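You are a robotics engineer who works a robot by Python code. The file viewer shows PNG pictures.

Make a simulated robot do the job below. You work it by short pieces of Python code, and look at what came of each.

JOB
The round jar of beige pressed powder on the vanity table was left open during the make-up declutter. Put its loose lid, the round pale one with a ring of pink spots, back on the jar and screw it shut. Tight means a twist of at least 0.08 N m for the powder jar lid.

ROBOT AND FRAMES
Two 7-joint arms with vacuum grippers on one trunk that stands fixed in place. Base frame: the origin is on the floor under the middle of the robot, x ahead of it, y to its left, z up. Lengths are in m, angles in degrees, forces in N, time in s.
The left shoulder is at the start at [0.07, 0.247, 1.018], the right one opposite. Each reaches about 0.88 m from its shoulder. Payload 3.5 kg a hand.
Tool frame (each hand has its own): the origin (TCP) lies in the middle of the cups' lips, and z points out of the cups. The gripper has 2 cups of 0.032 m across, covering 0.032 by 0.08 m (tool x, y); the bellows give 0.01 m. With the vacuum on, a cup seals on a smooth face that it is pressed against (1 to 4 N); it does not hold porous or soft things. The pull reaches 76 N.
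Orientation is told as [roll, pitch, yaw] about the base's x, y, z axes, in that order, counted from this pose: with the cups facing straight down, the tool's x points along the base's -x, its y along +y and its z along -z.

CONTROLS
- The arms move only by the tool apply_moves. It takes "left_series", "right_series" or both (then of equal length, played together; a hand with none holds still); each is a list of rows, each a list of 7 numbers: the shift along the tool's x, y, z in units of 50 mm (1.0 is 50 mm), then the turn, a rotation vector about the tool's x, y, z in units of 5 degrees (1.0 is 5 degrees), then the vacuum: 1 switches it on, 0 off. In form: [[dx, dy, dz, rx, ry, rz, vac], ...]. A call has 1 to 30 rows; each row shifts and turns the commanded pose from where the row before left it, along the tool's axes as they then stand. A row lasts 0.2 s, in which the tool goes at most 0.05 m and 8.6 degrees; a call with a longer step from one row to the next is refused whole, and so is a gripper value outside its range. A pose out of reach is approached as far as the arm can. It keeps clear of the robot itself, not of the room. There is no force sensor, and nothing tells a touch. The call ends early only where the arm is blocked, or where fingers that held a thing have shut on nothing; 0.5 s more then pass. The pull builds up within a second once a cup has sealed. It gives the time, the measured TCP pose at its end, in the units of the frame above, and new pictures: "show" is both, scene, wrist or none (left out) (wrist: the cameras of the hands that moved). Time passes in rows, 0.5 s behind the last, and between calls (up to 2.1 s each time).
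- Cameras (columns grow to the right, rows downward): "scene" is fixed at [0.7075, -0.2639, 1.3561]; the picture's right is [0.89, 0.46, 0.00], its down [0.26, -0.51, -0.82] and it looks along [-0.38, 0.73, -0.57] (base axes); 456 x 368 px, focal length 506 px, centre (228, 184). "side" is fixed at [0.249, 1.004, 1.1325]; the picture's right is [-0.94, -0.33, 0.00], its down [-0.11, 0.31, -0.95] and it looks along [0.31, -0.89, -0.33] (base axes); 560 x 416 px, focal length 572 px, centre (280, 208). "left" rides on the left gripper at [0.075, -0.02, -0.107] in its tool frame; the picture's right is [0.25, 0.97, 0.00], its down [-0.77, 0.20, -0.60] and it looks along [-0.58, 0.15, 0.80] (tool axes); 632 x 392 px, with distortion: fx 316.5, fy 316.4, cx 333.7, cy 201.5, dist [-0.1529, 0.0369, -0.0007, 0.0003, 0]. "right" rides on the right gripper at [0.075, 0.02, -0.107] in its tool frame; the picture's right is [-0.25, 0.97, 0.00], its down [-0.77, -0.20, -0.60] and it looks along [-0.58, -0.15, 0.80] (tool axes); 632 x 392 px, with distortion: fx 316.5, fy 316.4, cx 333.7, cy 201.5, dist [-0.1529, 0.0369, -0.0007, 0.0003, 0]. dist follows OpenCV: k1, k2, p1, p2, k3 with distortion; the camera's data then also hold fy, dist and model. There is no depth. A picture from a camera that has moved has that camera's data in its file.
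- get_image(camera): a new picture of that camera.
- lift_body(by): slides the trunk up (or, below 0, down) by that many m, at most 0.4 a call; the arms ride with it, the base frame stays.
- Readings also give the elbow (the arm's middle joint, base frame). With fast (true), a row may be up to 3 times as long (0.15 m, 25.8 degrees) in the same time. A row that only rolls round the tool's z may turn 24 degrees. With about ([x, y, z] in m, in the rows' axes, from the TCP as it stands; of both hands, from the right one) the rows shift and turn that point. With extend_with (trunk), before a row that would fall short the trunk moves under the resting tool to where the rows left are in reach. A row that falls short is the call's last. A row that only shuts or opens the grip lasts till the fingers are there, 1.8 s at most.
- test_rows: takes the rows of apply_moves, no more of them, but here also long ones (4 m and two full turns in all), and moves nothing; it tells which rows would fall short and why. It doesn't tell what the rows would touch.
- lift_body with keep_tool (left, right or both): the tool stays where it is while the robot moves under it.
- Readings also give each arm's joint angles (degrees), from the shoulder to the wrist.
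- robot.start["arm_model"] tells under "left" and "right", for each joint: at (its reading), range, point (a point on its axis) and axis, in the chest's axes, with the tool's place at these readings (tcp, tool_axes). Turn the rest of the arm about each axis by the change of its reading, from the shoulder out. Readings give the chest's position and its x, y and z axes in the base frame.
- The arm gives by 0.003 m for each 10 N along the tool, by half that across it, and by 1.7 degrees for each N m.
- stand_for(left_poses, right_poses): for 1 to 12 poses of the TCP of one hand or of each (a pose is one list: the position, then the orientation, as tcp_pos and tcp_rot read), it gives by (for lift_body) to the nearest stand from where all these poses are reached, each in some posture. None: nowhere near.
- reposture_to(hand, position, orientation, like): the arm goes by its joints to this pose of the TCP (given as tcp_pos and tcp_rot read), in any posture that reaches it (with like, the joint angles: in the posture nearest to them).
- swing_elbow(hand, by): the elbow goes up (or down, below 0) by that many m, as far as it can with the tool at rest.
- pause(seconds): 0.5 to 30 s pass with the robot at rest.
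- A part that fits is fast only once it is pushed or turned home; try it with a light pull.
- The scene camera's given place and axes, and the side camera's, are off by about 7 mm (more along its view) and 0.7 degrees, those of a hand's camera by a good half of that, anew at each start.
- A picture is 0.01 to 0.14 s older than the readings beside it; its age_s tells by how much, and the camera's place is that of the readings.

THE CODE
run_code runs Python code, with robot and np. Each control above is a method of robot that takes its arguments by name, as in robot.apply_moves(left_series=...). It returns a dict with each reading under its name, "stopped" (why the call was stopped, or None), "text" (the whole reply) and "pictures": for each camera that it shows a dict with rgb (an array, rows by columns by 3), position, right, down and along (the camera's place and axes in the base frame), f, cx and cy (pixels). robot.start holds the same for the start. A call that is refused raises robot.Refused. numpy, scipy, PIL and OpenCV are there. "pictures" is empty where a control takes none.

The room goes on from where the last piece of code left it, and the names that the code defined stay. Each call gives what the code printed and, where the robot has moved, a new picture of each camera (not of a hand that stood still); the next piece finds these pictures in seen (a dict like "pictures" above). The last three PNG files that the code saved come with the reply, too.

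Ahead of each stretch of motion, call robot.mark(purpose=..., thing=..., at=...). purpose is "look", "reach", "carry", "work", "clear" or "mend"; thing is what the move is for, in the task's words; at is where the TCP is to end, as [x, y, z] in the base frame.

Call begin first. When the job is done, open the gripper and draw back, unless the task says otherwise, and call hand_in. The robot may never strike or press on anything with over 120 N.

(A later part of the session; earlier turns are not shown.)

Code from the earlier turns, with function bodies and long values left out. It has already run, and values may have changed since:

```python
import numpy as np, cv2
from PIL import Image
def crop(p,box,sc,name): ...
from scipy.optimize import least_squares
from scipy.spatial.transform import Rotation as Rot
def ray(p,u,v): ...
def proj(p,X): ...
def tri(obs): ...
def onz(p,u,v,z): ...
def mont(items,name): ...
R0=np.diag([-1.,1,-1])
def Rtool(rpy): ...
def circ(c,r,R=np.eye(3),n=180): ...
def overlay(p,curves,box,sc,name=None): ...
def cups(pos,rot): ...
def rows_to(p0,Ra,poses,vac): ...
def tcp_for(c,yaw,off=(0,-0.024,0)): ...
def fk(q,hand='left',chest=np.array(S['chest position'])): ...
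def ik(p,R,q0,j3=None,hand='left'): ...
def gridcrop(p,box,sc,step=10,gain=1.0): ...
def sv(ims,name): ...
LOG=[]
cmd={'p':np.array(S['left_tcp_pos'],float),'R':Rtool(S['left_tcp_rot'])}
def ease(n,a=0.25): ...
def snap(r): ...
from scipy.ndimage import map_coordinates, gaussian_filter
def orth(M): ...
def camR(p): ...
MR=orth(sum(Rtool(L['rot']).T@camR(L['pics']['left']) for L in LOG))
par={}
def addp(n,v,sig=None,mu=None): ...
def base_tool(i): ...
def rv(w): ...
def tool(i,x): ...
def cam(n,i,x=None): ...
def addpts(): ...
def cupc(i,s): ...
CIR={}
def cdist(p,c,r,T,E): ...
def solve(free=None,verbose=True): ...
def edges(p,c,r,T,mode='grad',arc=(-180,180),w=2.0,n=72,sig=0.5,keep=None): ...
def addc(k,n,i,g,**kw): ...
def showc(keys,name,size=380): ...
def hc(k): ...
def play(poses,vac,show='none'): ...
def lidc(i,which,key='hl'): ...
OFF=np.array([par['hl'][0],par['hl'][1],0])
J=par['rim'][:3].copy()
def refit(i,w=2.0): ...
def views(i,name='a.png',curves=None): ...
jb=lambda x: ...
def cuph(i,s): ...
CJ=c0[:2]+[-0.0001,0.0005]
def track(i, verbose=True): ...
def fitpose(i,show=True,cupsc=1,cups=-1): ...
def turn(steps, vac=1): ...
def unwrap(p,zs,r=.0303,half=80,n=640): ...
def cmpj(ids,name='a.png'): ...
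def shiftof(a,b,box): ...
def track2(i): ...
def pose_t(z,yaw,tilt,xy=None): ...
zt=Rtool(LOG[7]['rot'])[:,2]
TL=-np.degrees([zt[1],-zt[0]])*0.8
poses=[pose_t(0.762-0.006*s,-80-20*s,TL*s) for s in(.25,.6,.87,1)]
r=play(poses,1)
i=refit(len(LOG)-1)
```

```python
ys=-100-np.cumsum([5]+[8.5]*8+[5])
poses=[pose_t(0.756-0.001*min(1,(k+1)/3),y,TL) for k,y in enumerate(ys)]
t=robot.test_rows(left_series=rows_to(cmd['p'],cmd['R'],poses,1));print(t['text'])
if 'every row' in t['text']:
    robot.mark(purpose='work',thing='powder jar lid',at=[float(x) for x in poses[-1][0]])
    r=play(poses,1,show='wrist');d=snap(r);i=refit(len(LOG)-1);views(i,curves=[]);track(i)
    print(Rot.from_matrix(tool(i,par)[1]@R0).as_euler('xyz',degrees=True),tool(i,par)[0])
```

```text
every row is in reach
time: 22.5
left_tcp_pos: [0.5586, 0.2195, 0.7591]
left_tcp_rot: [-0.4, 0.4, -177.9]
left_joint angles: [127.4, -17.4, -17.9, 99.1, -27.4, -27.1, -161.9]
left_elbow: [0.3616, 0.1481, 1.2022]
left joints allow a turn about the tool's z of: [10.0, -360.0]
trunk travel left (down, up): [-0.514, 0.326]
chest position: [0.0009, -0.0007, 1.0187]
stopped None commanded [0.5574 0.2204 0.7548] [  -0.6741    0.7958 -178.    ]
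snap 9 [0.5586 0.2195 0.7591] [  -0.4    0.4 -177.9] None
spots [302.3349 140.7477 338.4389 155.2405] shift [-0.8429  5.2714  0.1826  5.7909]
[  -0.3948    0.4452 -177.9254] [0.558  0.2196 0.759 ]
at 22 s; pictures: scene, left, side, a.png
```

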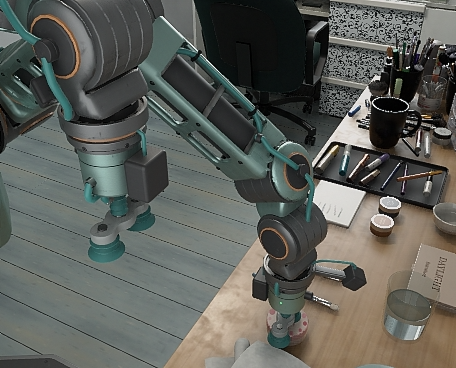

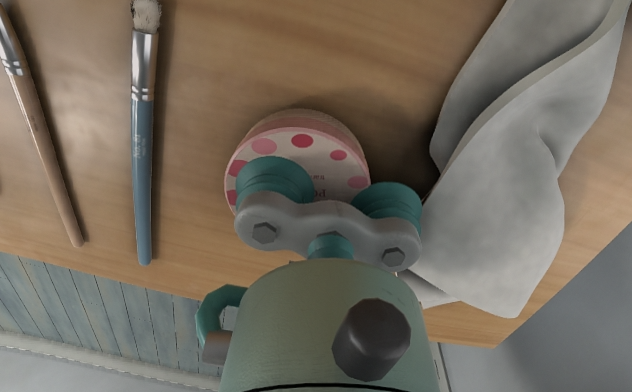

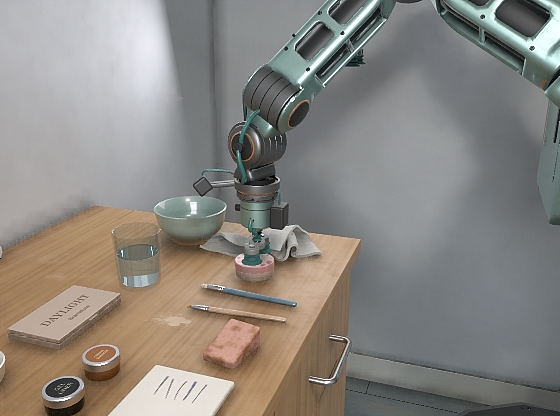

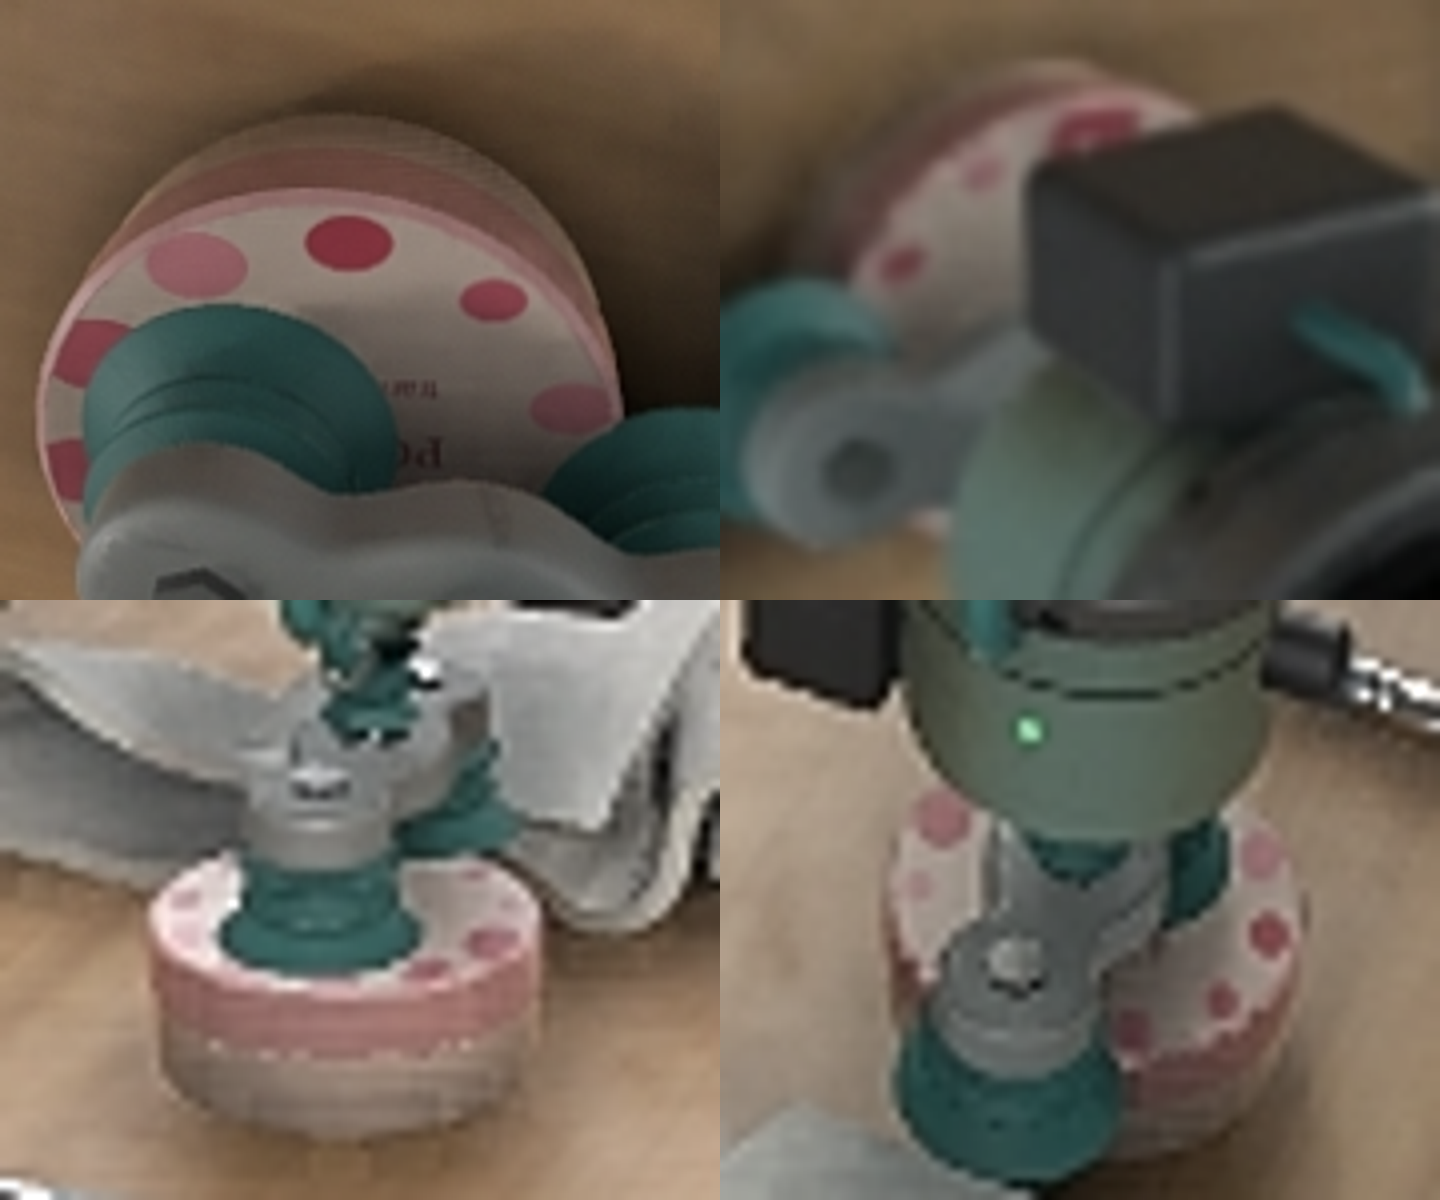

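```python
ZT=J[2]-par['jb'][0]
gx,gy=np.meshgrid(np.arange(0.42,0.74,0.0005),np.arange(0.40,0.08,-0.0005))
def ortho(p):
    X=np.stack([gx,gy,np.full_like(gx,ZT)],-1).reshape(-1,3);D=X-p['position'];zz=D@p['along']
    U=(proj(p,X)-.5);U[(zz<0.02)|(np.linalg.norm(D,axis=1)/zz>1.9)]=-50;U=U.reshape(*gx.shape,2).astype(np.float32)
    return cv2.remap(p['rgb'],U[...,0],U[...,1],cv2.INTER_CUBIC)
O=[ortho(cam('left',k)) for k in range(4,10)]
Image.fromarray(np.vstack([np.hstack(O[:3]),np.hstack(O[3:])])).save('a.png')
zs=np.linspace(0.758,0.740,70)
def enh(im,g=4):
    f=im.astype(float);return np.clip(128+g*(f-gaussian_filter(f,(0,40,0))),0,255).astype(np.uint8)
def avgpic(n,k=6):
    return np.mean([robot.get_image(camera=n)['pictures'][n]['rgb'] for _ in range(k)],0)
Image.fromarray(np.vstack([np.hstack([enh(unwrap(cam(n,k),zs,half=h,n=520)) for n,h in(('left',60),('side',75),('scene',75))]) for k in range(4,10)])).resize((1560,840)).save('b.png')
cmpj([6,7,8,9],'c.png')
for k in range(1,10):
    L=LOG[k];print(k,L['rot'],Rot.from_matrix(camR(L['pics']['left'])@MR.T@R0).as_euler('xyz',degrees=True),Rot.from_matrix(fk(L['r']['left_joint angles'])[1]@R0).as_euler('xyz',degrees=True))
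```

```text
1 [ 0.2  0.1 74.9] [ 0.1272  0.0642 74.9665] [ 0.211   0.0175 75.0092]
2 [-0.7  0.1 74.7] [-0.7514  0.0274 74.7989] [-0.6757  0.0154 74.8182]
3 [-0.1 -0.1 87. ] [ 0.0377  0.0145 86.9953] [-0.0281 -0.0582 87.0214]
4 [ -0.2   0.  152. ] [ -0.2586  -0.1292 152.1069] [ -0.2634  -0.0595 151.9442]
5 [  0.   -0.1 160.1] [  0.0159  -0.1226 160.0777] [ -0.0125  -0.0136 160.0431]
6 [ -0.1   0.  159.9] [ -0.1161   0.0635 160.1115] [ -0.0506  -0.0212 160.0223]
7 [ -1.1  -0.7 -80.2] [ -1.0762  -0.634  -80.0736] [ -0.9477  -0.729  -80.0387]
8 [  -0.2    0.  -100.2] [ -0.1086   0.0828 -99.9848] [  -0.2066   -0.0039 -100.1259]
9 [  -0.4    0.4 -177.9] [  -0.3897    0.4904 -177.9509] [  -0.4262    0.5556 -177.9028]
at 22 s; pictures: a.png, b.png, c.png
```

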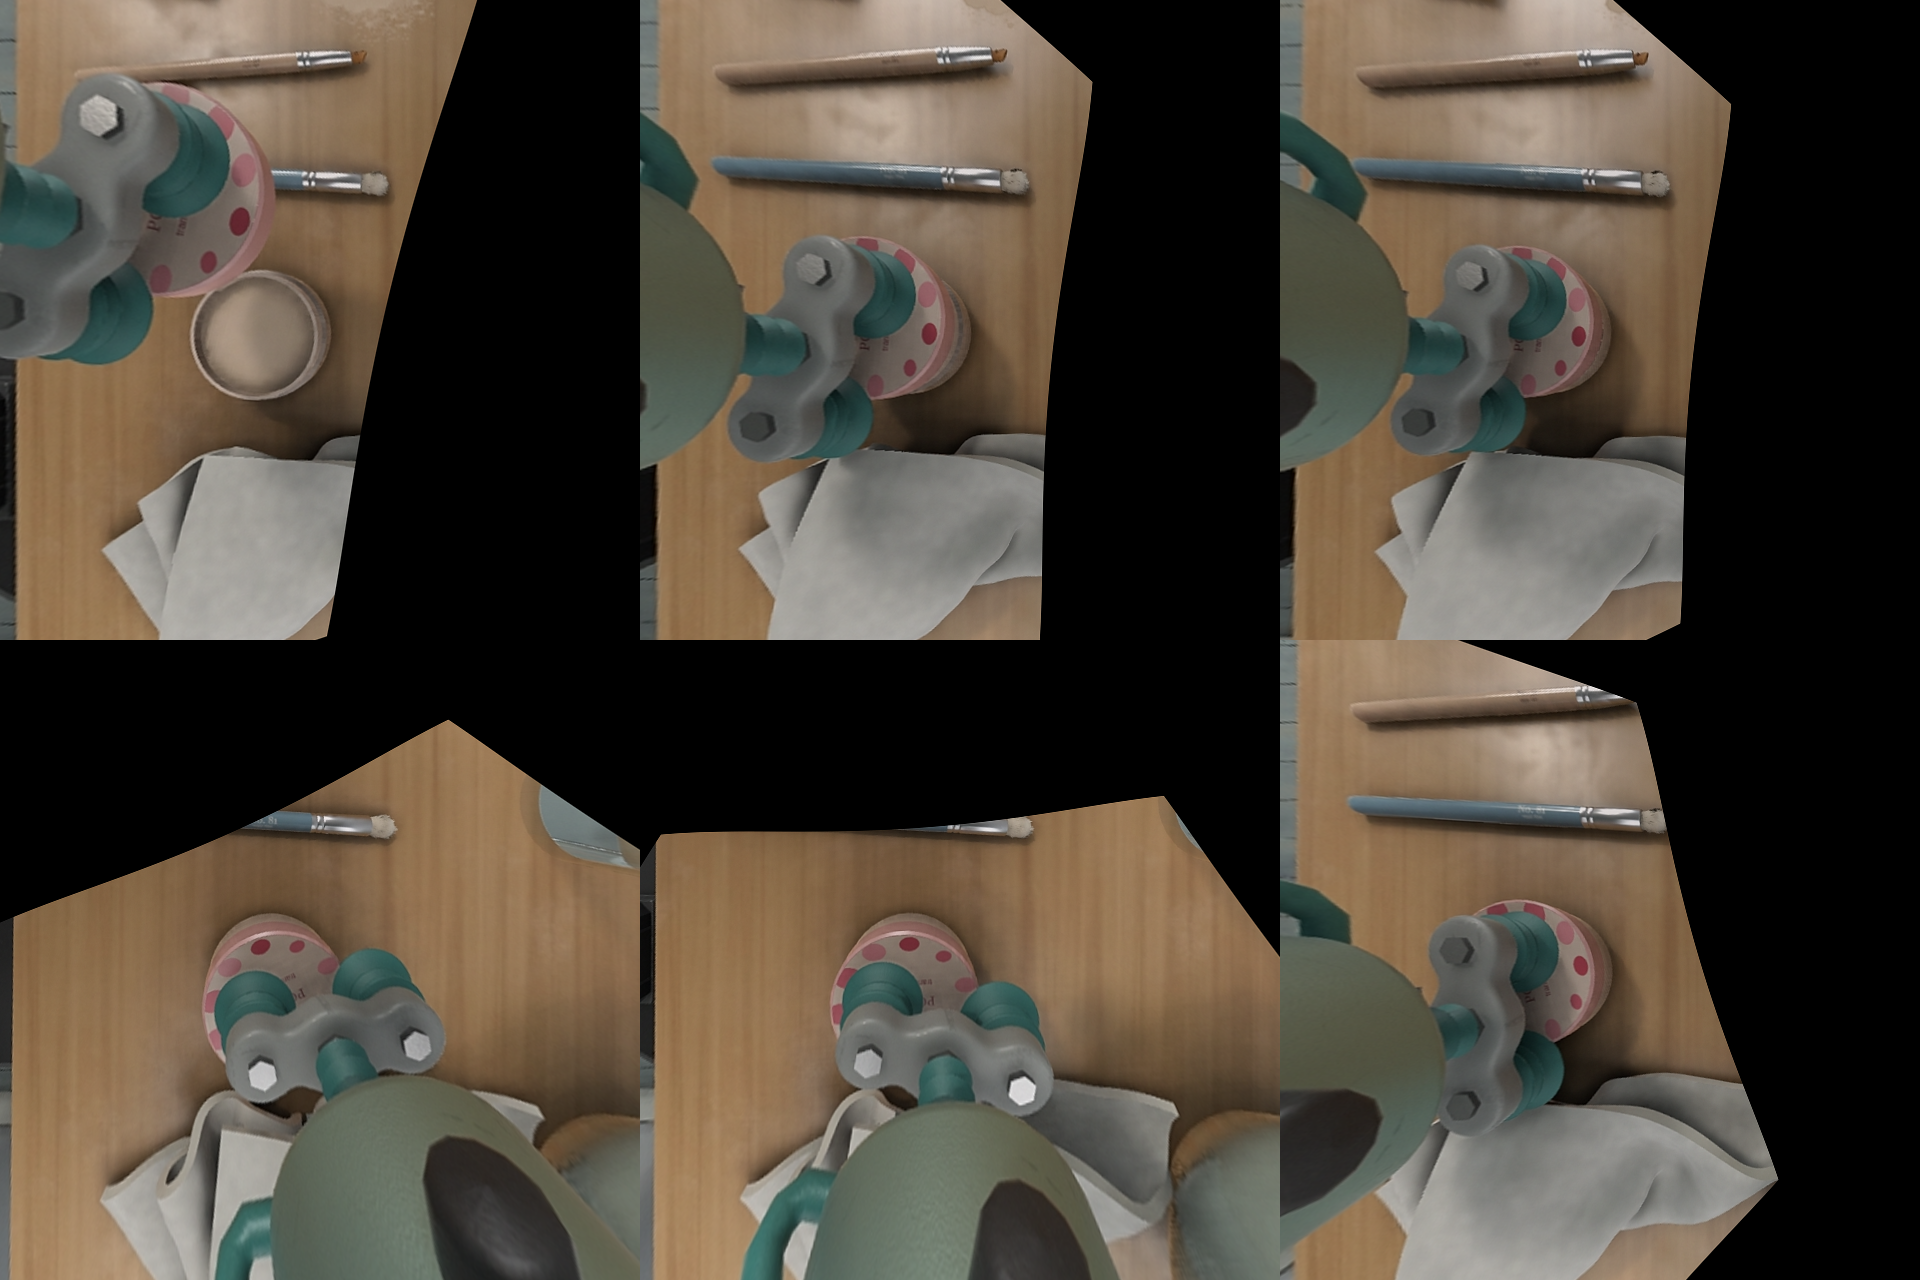

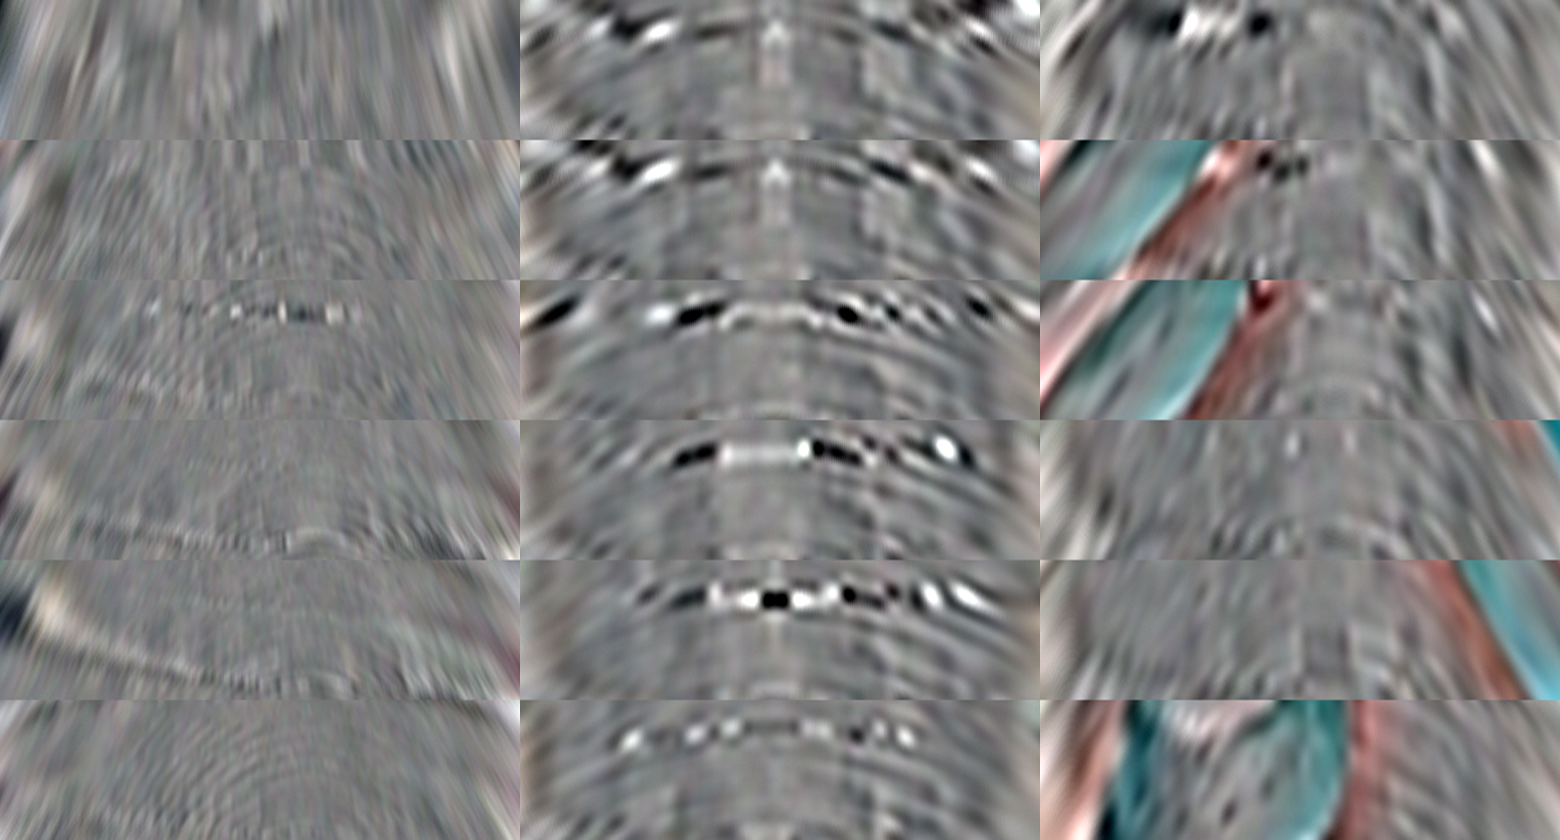

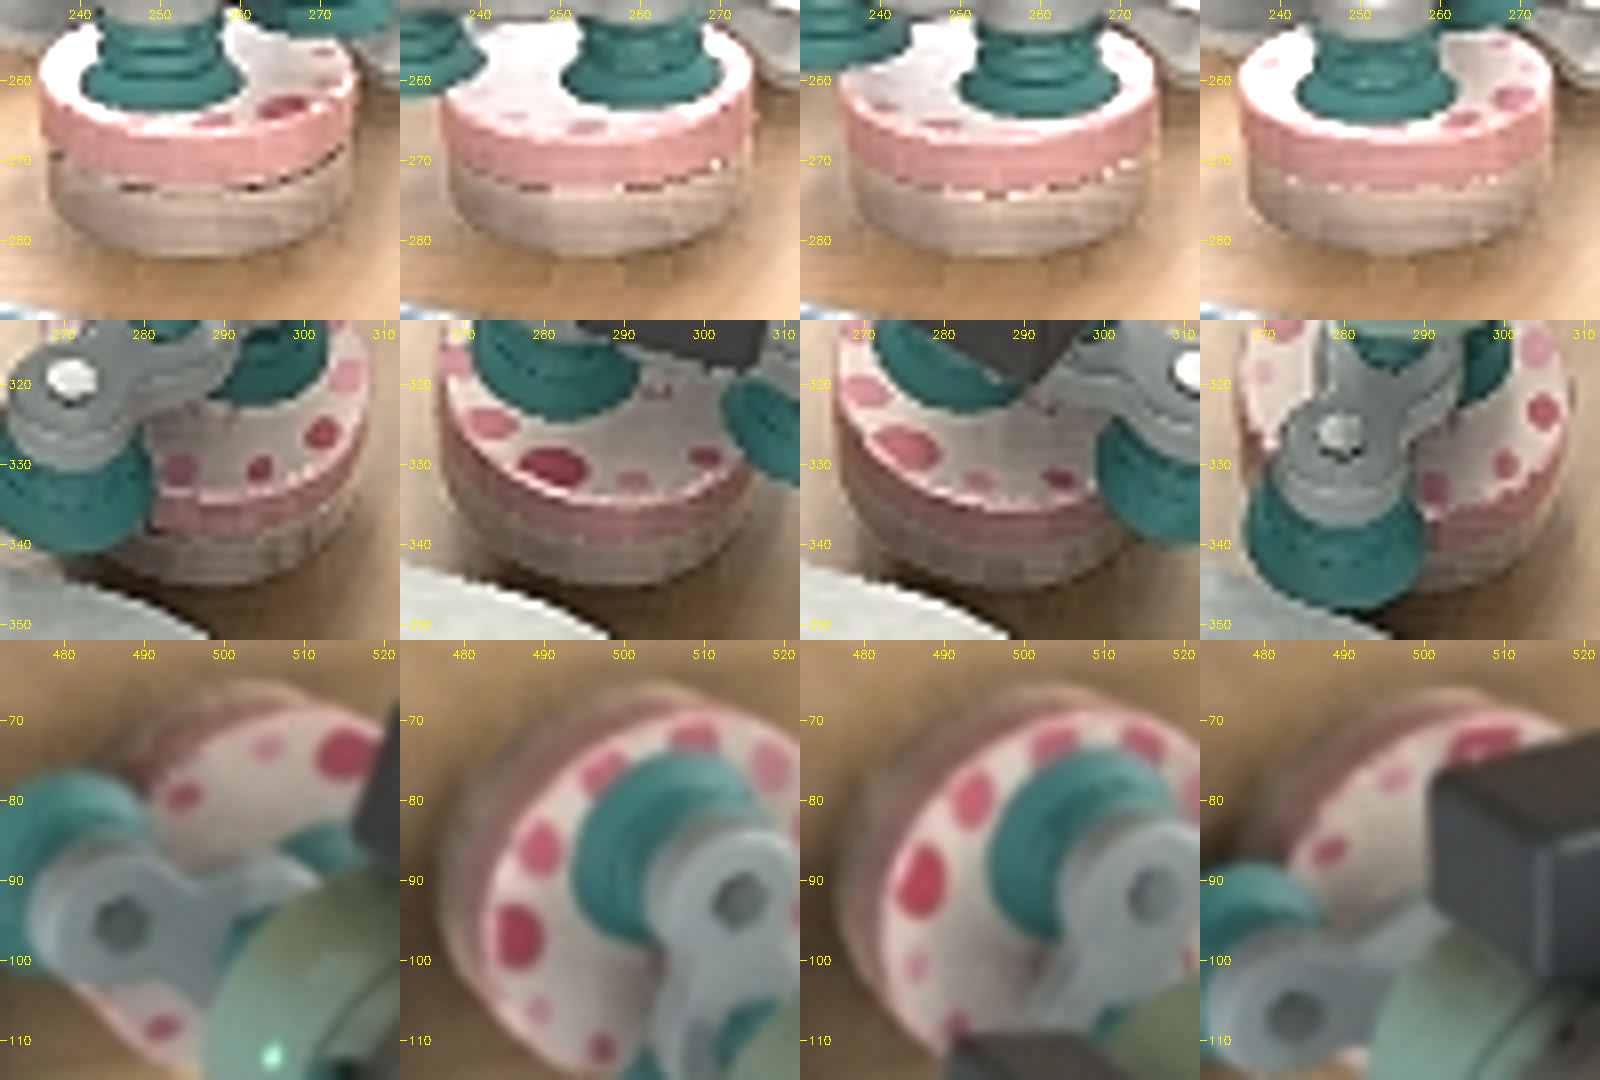

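```python
def samp(im,U): return map_coordinates(im,[U[:,1]-.5,U[:,0]-.5],order=1,mode='nearest')
# lid and cup in the tool frame, by their outlines
def toolcam(i):
    p=cam('left',i);t,T=tool(i,par);q=dict(p);q['position']=T.T@(p['position']-t)
    for k in('right','down','along'):q[k]=T.T@p[k]
    return q
def chroma(i):
    f=gaussian_filter(LOG[i]['pics']['left']['rgb'].astype(float),(.7,.7,0));return np.log(f[...,1]+8)
h0=par['hl'][:3].copy();q5=toolcam(5)
def spotedge(i,c,r,w=2.5,**kw): return edges(toolcam(i),c,r,np.eye(3),w=w,**kw)
patches=[]
for (u,v,a,b) in((303.3,135,14,9),(338.2,149,11.5,8.5),(266.3,140,15,9)):
    uu,vv=np.meshgrid(np.arange(-a,a,.5),np.arange(-b,b,.5));m=(uu/a)**2+(vv/b)**2<1
    U=np.c_[uu[m]+u,vv[m]+v];X=np.array([onz(q5,*w,h0[2]) for w in U]);ok=(np.linalg.norm((X-h0)[:,:2],axis=1)<.0295)&(np.linalg.norm(X[:,:2]-[0,-.024],axis=1)>.0175)
    patches.append((X[ok],samp(chroma(5),U[ok]),U[ok]-[u,v]))
def lidfit(i,dz0):
    im=chroma(i);q=toolcam(i)
    def f(v):
        out=[]
        for X,t,D in patches:
            c=np.array([0,-.024,h0[2]]);Y=(X-c)@rv([0,0,v[1]*10]).T+c+[0,0,v[0]];s=samp(im,proj(q,Y));A=np.c_[s,np.ones(len(s)),D];out.append(t-A@np.linalg.lstsq(A,t,rcond=None)[0])
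        return np.concatenate(out)
    r=least_squares(f,[dz0,0.0001],diff_step=None,x_scale=.001);return r.x[0],np.degrees(r.x[1]*10)
def cupfit(i,dz0):
    q=toolcam(i);E=spotedge(i,np.array([0,-.024,h0[2]+.0005+dz0]),.0165,mode='red',arc=(-80,80))
    return least_squares(lambda v:cdist(q,np.array([0,-.024,v[0]]),.0165,np.eye(3),E),[h0[2]+dz0],loss='soft_l1',f_scale=.3,x_scale=.001).x[0]
DZ={}
print('free',cupfit(1,.002))
for k,z in zip(range(2,10),(0,0,0,0,0,-.0018,-.003,-.0047)):
    DZ[k]=lidfit(k,z-1e-4);print(k,np.array(DZ[k])*[1000,1],round(cupfit(k,z)*1000,2))
# table-plane alignment
gm=np.zeros((392,632),np.uint8);cv2.fillPoly(gm,[np.array([(185,392),(185,280),(222,255),(215,170),(240,110),(300,85),(360,110),(380,165),(430,180),(432,270),(450,392)])],1);gm[:4]=gm[-4:]=1;gm[:,:4]=gm[:,-4:]=1
XG=np.stack([gx,gy,np.full_like(gx,ZT)],-1)
reg=(gx>.432)&(gx<.68)&(((gy>.195)&(gy<.292))|((gy>.332)&(gy<.348)&(gx<.6))|((gx<.452)&(gy>.09)))
def hp(k,x=None):
    p=cam('left',k,x);U=proj(p,XG.reshape(-1,3));D=XG.reshape(-1,3)-p['position']
    ok=((U[:,0]>0)&(U[:,0]<631)&(U[:,1]>0)&(U[:,1]<391)&(np.linalg.norm(D,axis=1)<1.9*(D@p['along'])));Ui=np.clip(U,0,[631,391]).astype(int);ok&=gm[Ui[:,1],Ui[:,0]]==0
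    ok=ok.reshape(gx.shape)&reg;g=np.log(ortho(p).astype(float).sum(2)+10);w=ok.astype(float)
    n=lambda s:gaussian_filter(g*w,s)/(gaussian_filter(w,s)+1e-6)
    return (n((3,1.2))-n((3,6)))*w,cv2.erode(ok.astype(np.uint8),np.ones((9,13)))>0
ids=[4,5,6,7,8,9];H={k:hp(k) for k in ids};C0={k:cam('left',k) for k in ids}
def back(k,x,X):
    p=cam('left',k,x);c=C0[k];d=(X-p['position'])@camR(p)@camR(c).T;Y=c['position']+d*((ZT-c['position'][2])/d[:,2])[:,None]
    return map_coordinates(H[k][0],[(0.40-Y[:,1])/.0005,(Y[:,0]-.42)/.0005],order=1)
def align(ids,fixed=5):
    sub=np.zeros(gx.shape,bool);sub[::4]=True
    pairs=[(a,b,XG[H[a][1]&H[b][1]&sub]) for a in ids for b in ids if a<b];fr=[k for k in ids if k!=fixed]
    def un(v):
        x=dict(par);x.update({'t%d'%k:v[6*j:6*j+6] for j,k in enumerate(fr)});return x
    def f(v):
        x=un(v);return np.concatenate([(back(a,x,X)-back(b,x,X))/0.04 for a,b,X in pairs]+[x['t%d'%k]/np.array([.0007]*3+[.001]*3) for k in fr])
    r=least_squares(f,np.concatenate([par['t%d'%k] for k in fr])+1e-5,x_scale=.001,loss='soft_l1',f_scale=.5,max_nfev=30);return un(r.x)
xa=align(ids)
for k in ids:
    t,T=tool(k,xa);print(k,t,Rot.from_matrix(T@R0).as_euler('xyz',degrees=True),'lid top',t+T@(h0+[0,0,DZ[k][0]]))
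Image.fromarray(np.clip(128+2500*np.vstack([np.hstack([H[k][0] for k in ids[:3]]),np.hstack([H[k][0] for k in ids[3:]])]),0,255).astype(np.uint8)).save('a.png')
```

```text
free 0.00041877566724759054
2 [-0.4476  0.0504] -1.82
3 [-0.4611  0.0258] -1.78
4 [-0.1167 -0.0258] -1.59
5 [ 0. -0.] -1.43
6 [-0.1389  0.01  ] -1.6
7 [-2.0423  0.1053] -3.54
8 [-3.0896  0.0848] -4.62
9 [-5.0118  0.1117] -6.4
4 [0.5451 0.2676 0.8212] [ -0.197   -0.0198 151.9508] lid top [0.5509 0.2806 0.8233]
5 [0.5518 0.2197 0.7765] [ -0.0043  -0.0938 160.1046] lid top [0.5558 0.2334 0.7784]
6 [0.5514 0.2212 0.7658] [ -0.0667   0.077  160.0146] lid top [0.5554 0.2349 0.7678]
7 [0.5708 0.2373 0.7627] [ -1.1018  -0.4921 -79.9038] lid top [0.557  0.2339 0.767 ]
8 [0.5703 0.2318 0.7612] [ -0.1262   0.0596 -99.9817] lid top [0.5561 0.2333 0.7662]
9 [0.5577 0.219  0.7586] [  -0.394     0.5536 -177.873 ] lid top [0.5562 0.2331 0.7656]
at 22 s; pictures: a.png
```

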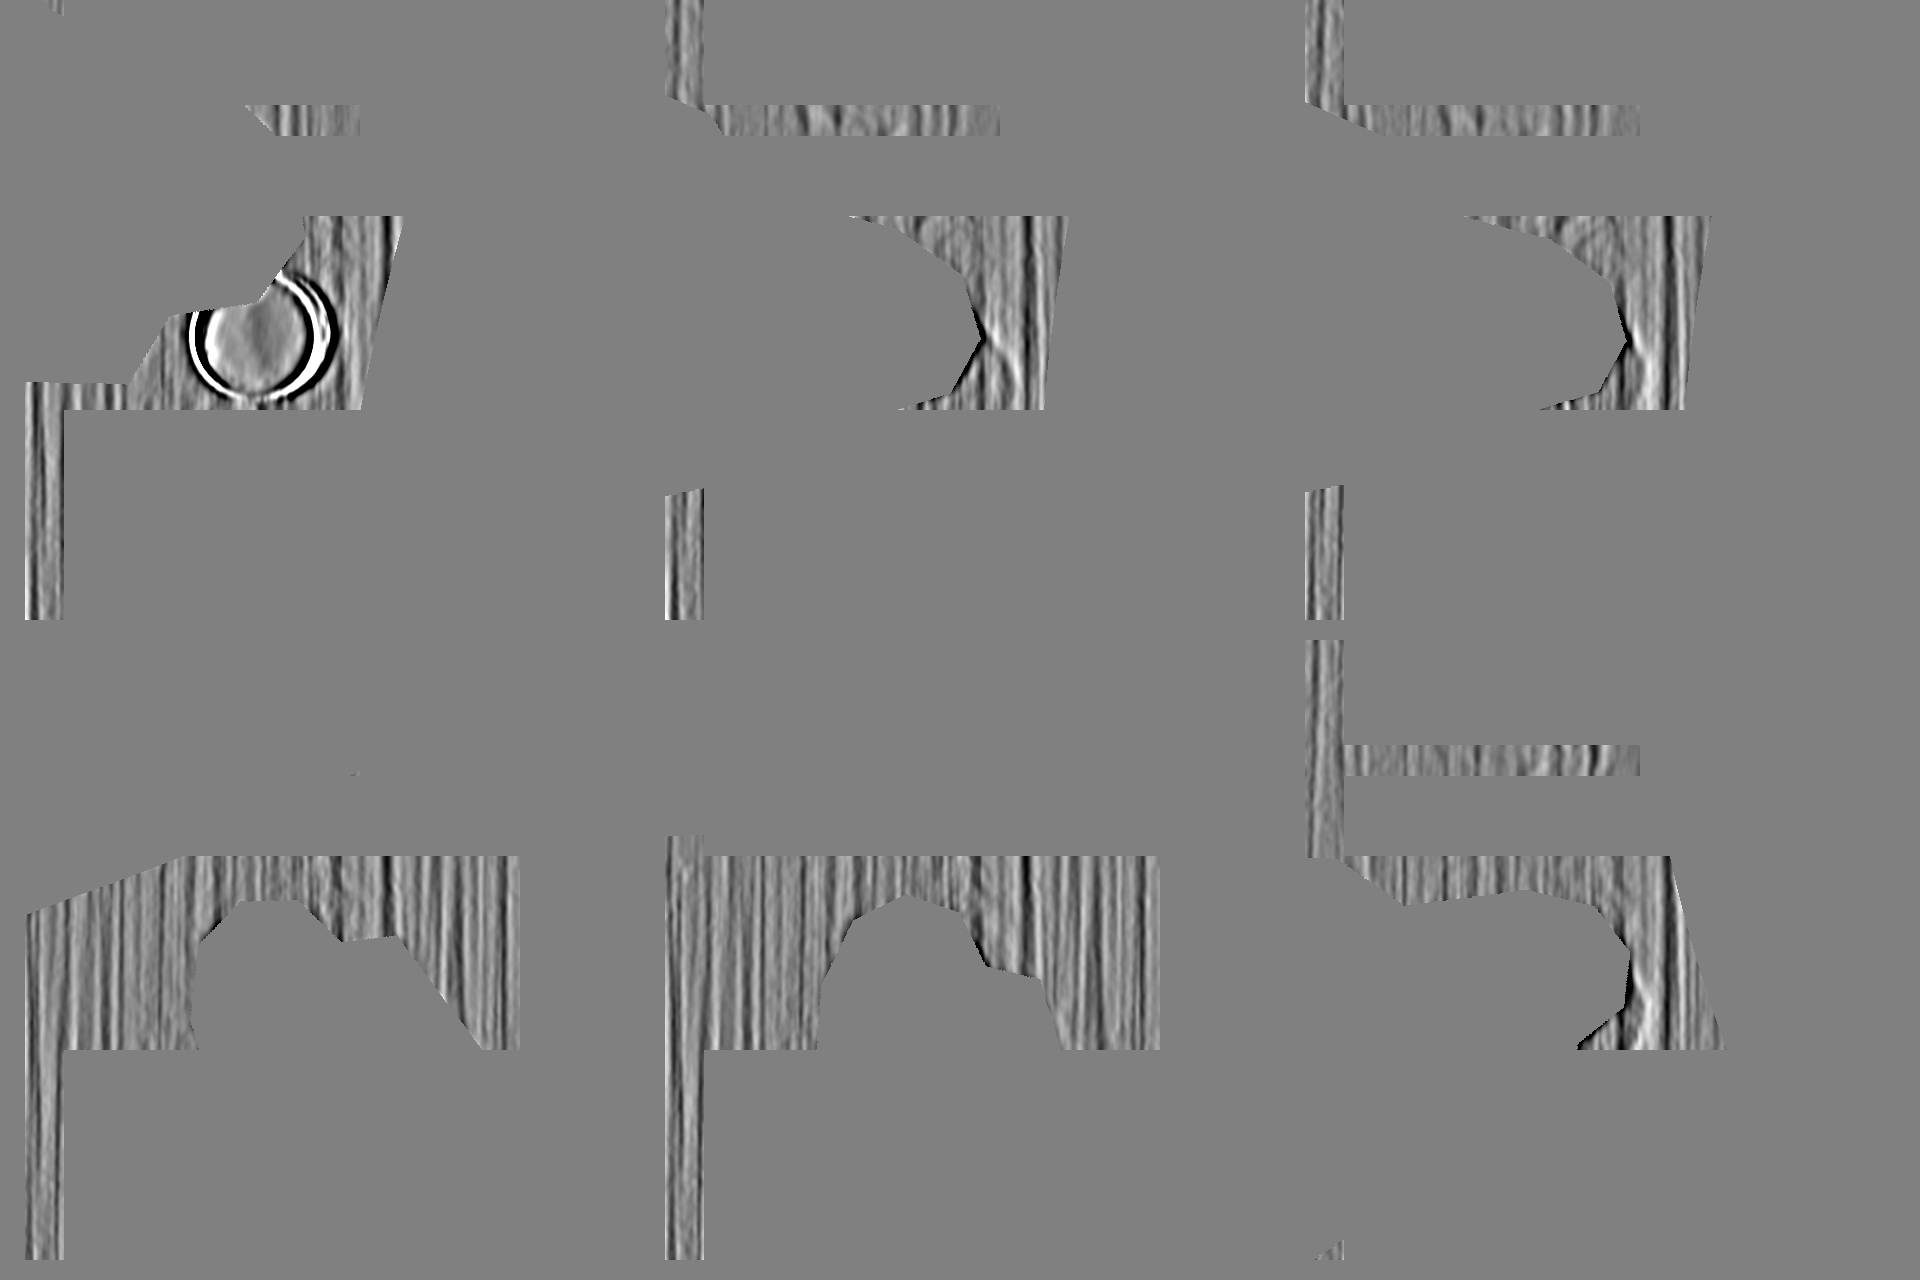

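```python
_rt=rows_to
def rows_to(p0,Ra,poses,vac): return [[round(x,7)+0.0 for x in w[:6]]+[w[6]] for w in _rt(p0,Ra,poses,vac)]
pA=pose_t(0.776,-178,[0,0])[0];pB=pose_t(0.779,85,[0,0])[0]
poses=[(cmd['p'].copy(),cmd['R'].copy()),pose_t(0.760,-178,TL*.6),pose_t(0.768,-178,TL*.2),pose_t(0.776,-178,[0,0]),
       (pA+(pB-pA)*[.45,.45,1],Rtool([0,0,-171])),(pB,Rtool([0,0,-162.5]))]
poses+=[(pB,Rtool([0,0,-162.5+a])) for a in np.cumsum([16]+[22]*10+[11.5])]
t=robot.test_rows(left_series=rows_to(cmd['p'],cmd['R'],poses,0));print(t['text'])
if 'every row' in t['text']:
    robot.mark(purpose='reach',thing='powder jar lid',at=[float(x) for x in pose_t(0.760,85,[0,0])[0]])
    r=play(poses,0);d=snap(r);i=refit(len(LOG)-1);views(i,curves=[circ(*jb(par),n=50),circ([J[0],J[1],.7656],.0304,n=50)])
```

```text
every row is in reach
time: 27.0
left_tcp_pos: [0.5403, 0.2355, 0.7777]
left_tcp_rot: [0.2, 0.2, 85.2]
left_joint angles: [130.8, 14.0, 20.3, 103.4, 27.4, -27.8, 75.1]
left_elbow: [0.3532, 0.3225, 1.2237]
left joints allow a turn about the tool's z of: [270.0, -110.0]
trunk travel left (down, up): [-0.514, 0.326]
chest position: [-0.0, 0.0006, 1.0179]
stopped None commanded [0.5415 0.2348 0.779 ] [ 0.  0. 85.]
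snap 10 [0.5403 0.2355 0.7777] [ 0.2  0.2 85.2] None
at 27 s; pictures: scene, left, side, a.png
```

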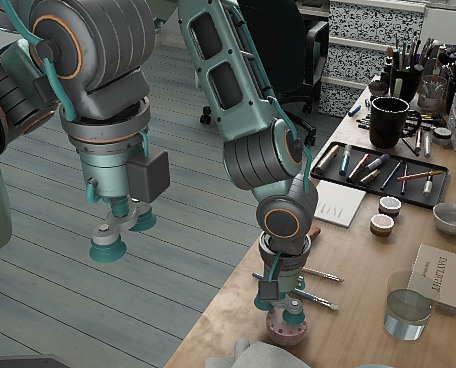

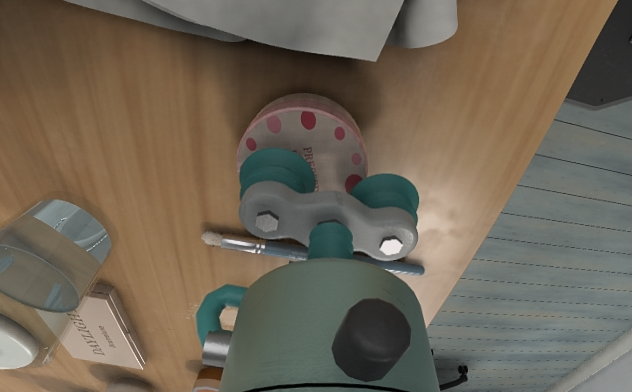

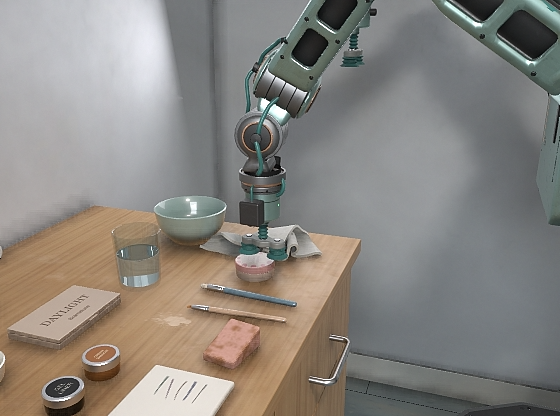

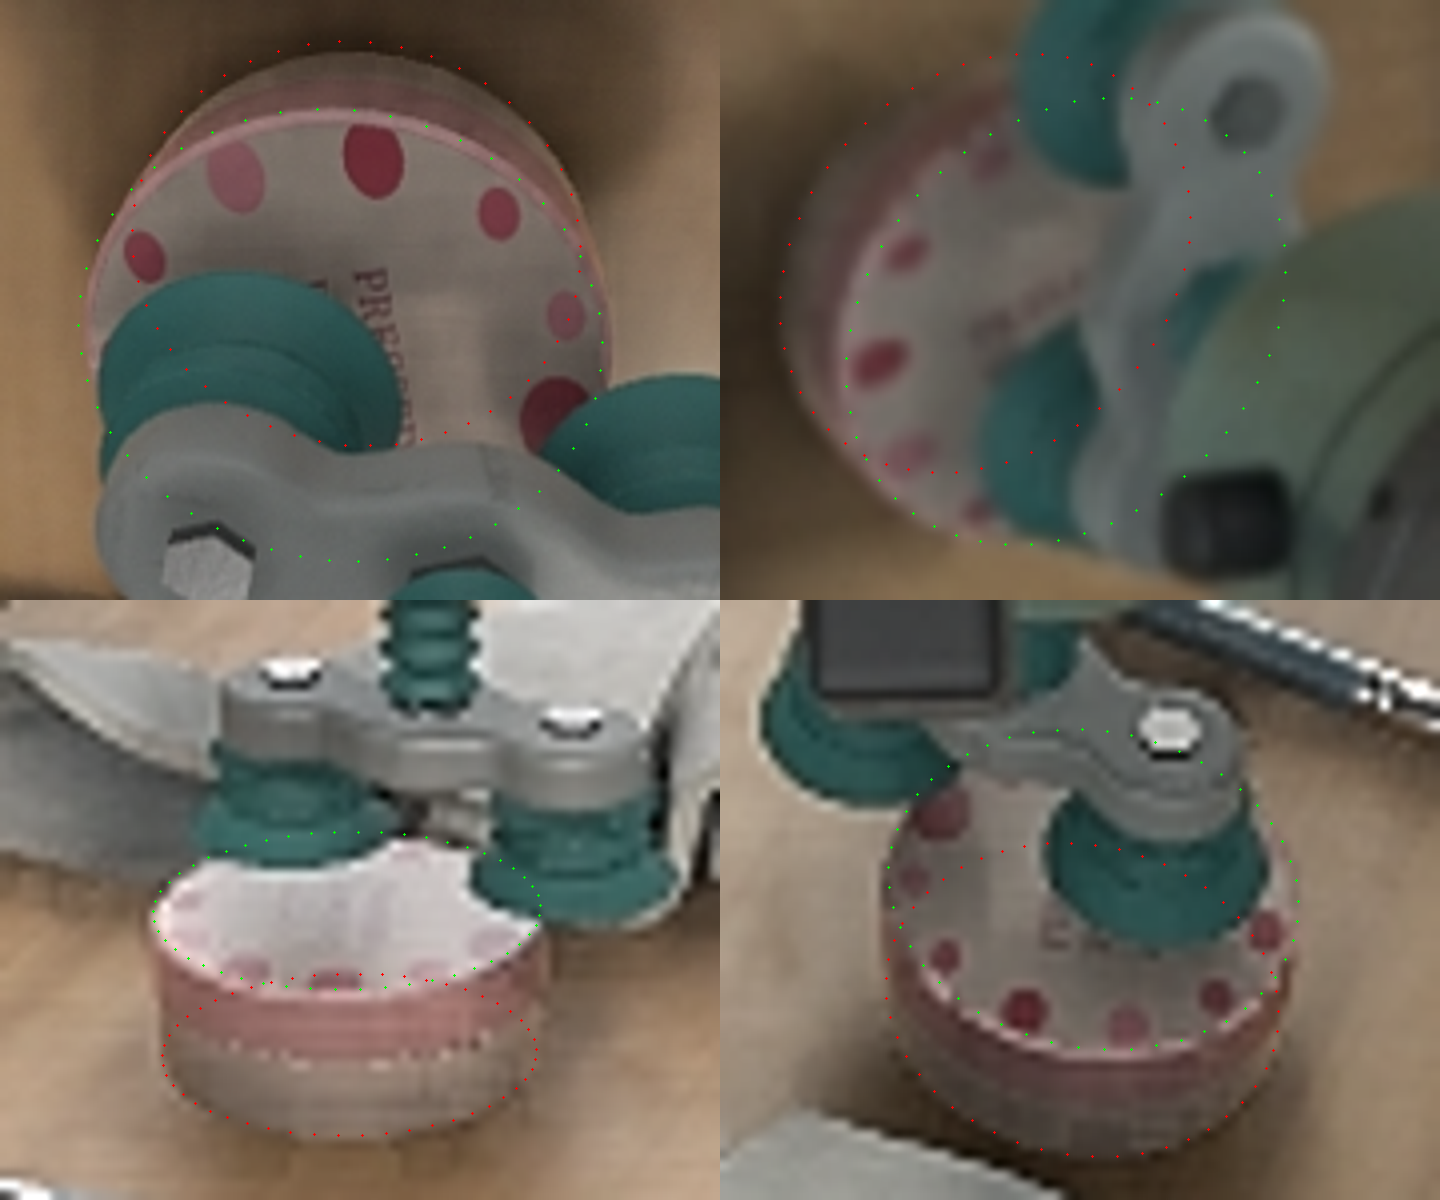

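```python
def fitjar(i,cams=('left','scene','side'),arcs={}):
    key='jl%d'%i;addp(key,[J[0],J[1],.7656,0,0],[.003,.003,.003,.0005,.0005])
    top=lambda x:(x[key][:3]+[x[key][3],x[key][4],0],x['ld'][0],np.eye(3));bot=lambda x:(np.r_[x[key][:2],ZT],x['jb'][1],np.eye(3))
    rid=lambda x:(x[key][:3]+[x[key][3],x[key][4],-.0002],.0305,np.eye(3))
    ks=[]
    def A(k,*a,**kw): addc(k+str(i),*a,**kw);ks.append(k+str(i))
    for w in(4,1.5):
        ks.clear()
        if 'left' in cams:
            A('T_l','left',i,top,mode='red',arc=arcs.get('left',(-70,70)),w=min(w,2.5));A('B_l','left',i,bot,mode='down',arc=(-40,40),w=w)
        A('T_c','scene',i,rid,mode='ridge',arc=(-55,55),w=1.5);A('B_c','scene',i,bot,mode='grad',arc=(-70,70),w=1.5)
        A('B_s','side',i,bot,mode='grad',arc=(-80,80),w=1.5);A('T_s','side',i,rid,mode='gdown',arc=(-95,60),w=1.5)
        if 'left' in cams:
            A('C_s','side',i,cupc(i,1),mode='red',arc=(-80,80),w=1.5);A('C_c','scene',i,cupc(i,-1),mode='red',arc=(-80,80),w=1.5)
        solve(['t%d'%i,key],False)
    showc([k for k in ks if k in CIR],'b.png',400);print(key,par[key],'tool',tool(i,par)[0],'tool-cmd',tool(i,par)[0]-cmd['p'])
fitjar(10)
t,T=tool(10,par);print('axis in tool',T.T@(par['jl10'][:3]-t),OFF,CJ)
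```

```text
jl10 [ 0.5557  0.234   0.7646 -0.0003  0.0003] tool [0.5413 0.2348 0.7781] tool-cmd [-0.0002 -0.0001 -0.0009]
axis in tool [-0.0005 -0.0144  0.0135] [-0.001  -0.0142  0.    ] [0.5558 0.2346]
at 27 s; pictures: b.png
```

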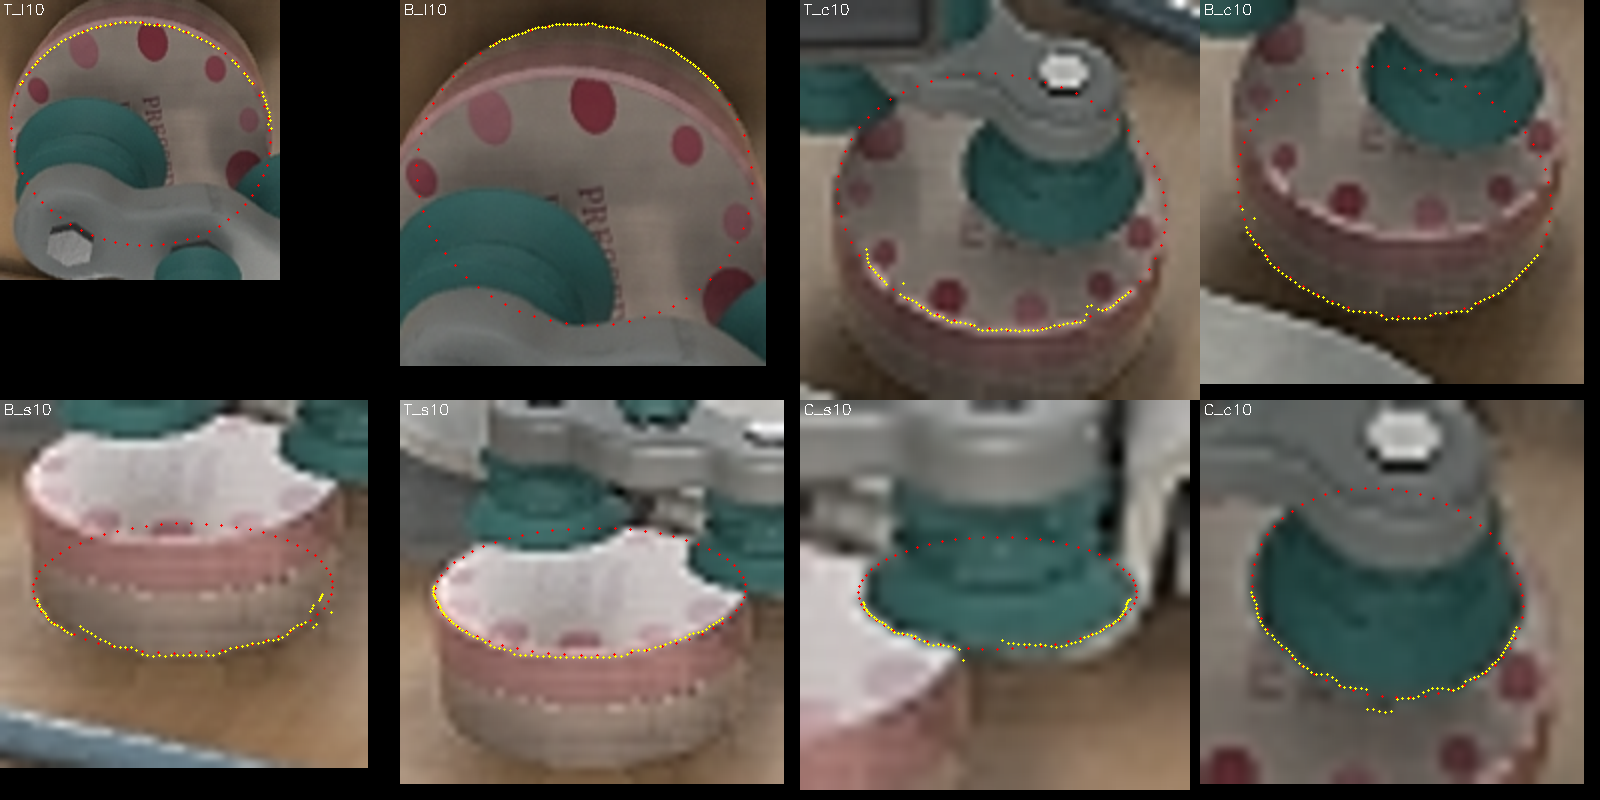

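```python
CJ=np.array([0.5558,0.2343])
zs_=[0.773,0.767,0.763,0.760,0.757,0.754,0.751,0.749]
poses=[pose_t(z,85,[0,0]) for z in zs_]
robot.mark(purpose='reach',thing='powder jar lid',at=[float(x) for x in poses[-1][0]])
r=play(poses,[0,0,0,1,1,1,1,1]);d=snap(r);i=refit(len(LOG)-1);views(i,curves=[circ(*jb(par),n=50)])
print(Rot.from_matrix(tool(i,par)[1]@R0).as_euler('xyz',degrees=True),tool(i,par)[0])
```

```text
time: 28.9
left_tcp_pos: [0.5404, 0.2335, 0.7591]
left_tcp_rot: [-0.7, 0.0, 85.0]
left_joint angles: [128.1, 13.8, 20.0, 103.0, 26.7, -24.9, 75.1]
left_elbow: [0.3643, 0.3207, 1.2126]
left joints allow a turn about the tool's z of: [270.0, -110.0]
trunk travel left (down, up): [-0.514, 0.326]
chest position: [-0.0019, -0.001, 1.0187]
stopped None commanded [0.5415 0.2345 0.749 ] [ 0.  0. 85.]
snap 11 [0.5404 0.2335 0.7591] [-0.7  0.  85. ] None
[-0.6796 -0.0382 85.0245] [0.5405 0.2344 0.7597]
at 29 s; pictures: scene, left, side, a.png
```

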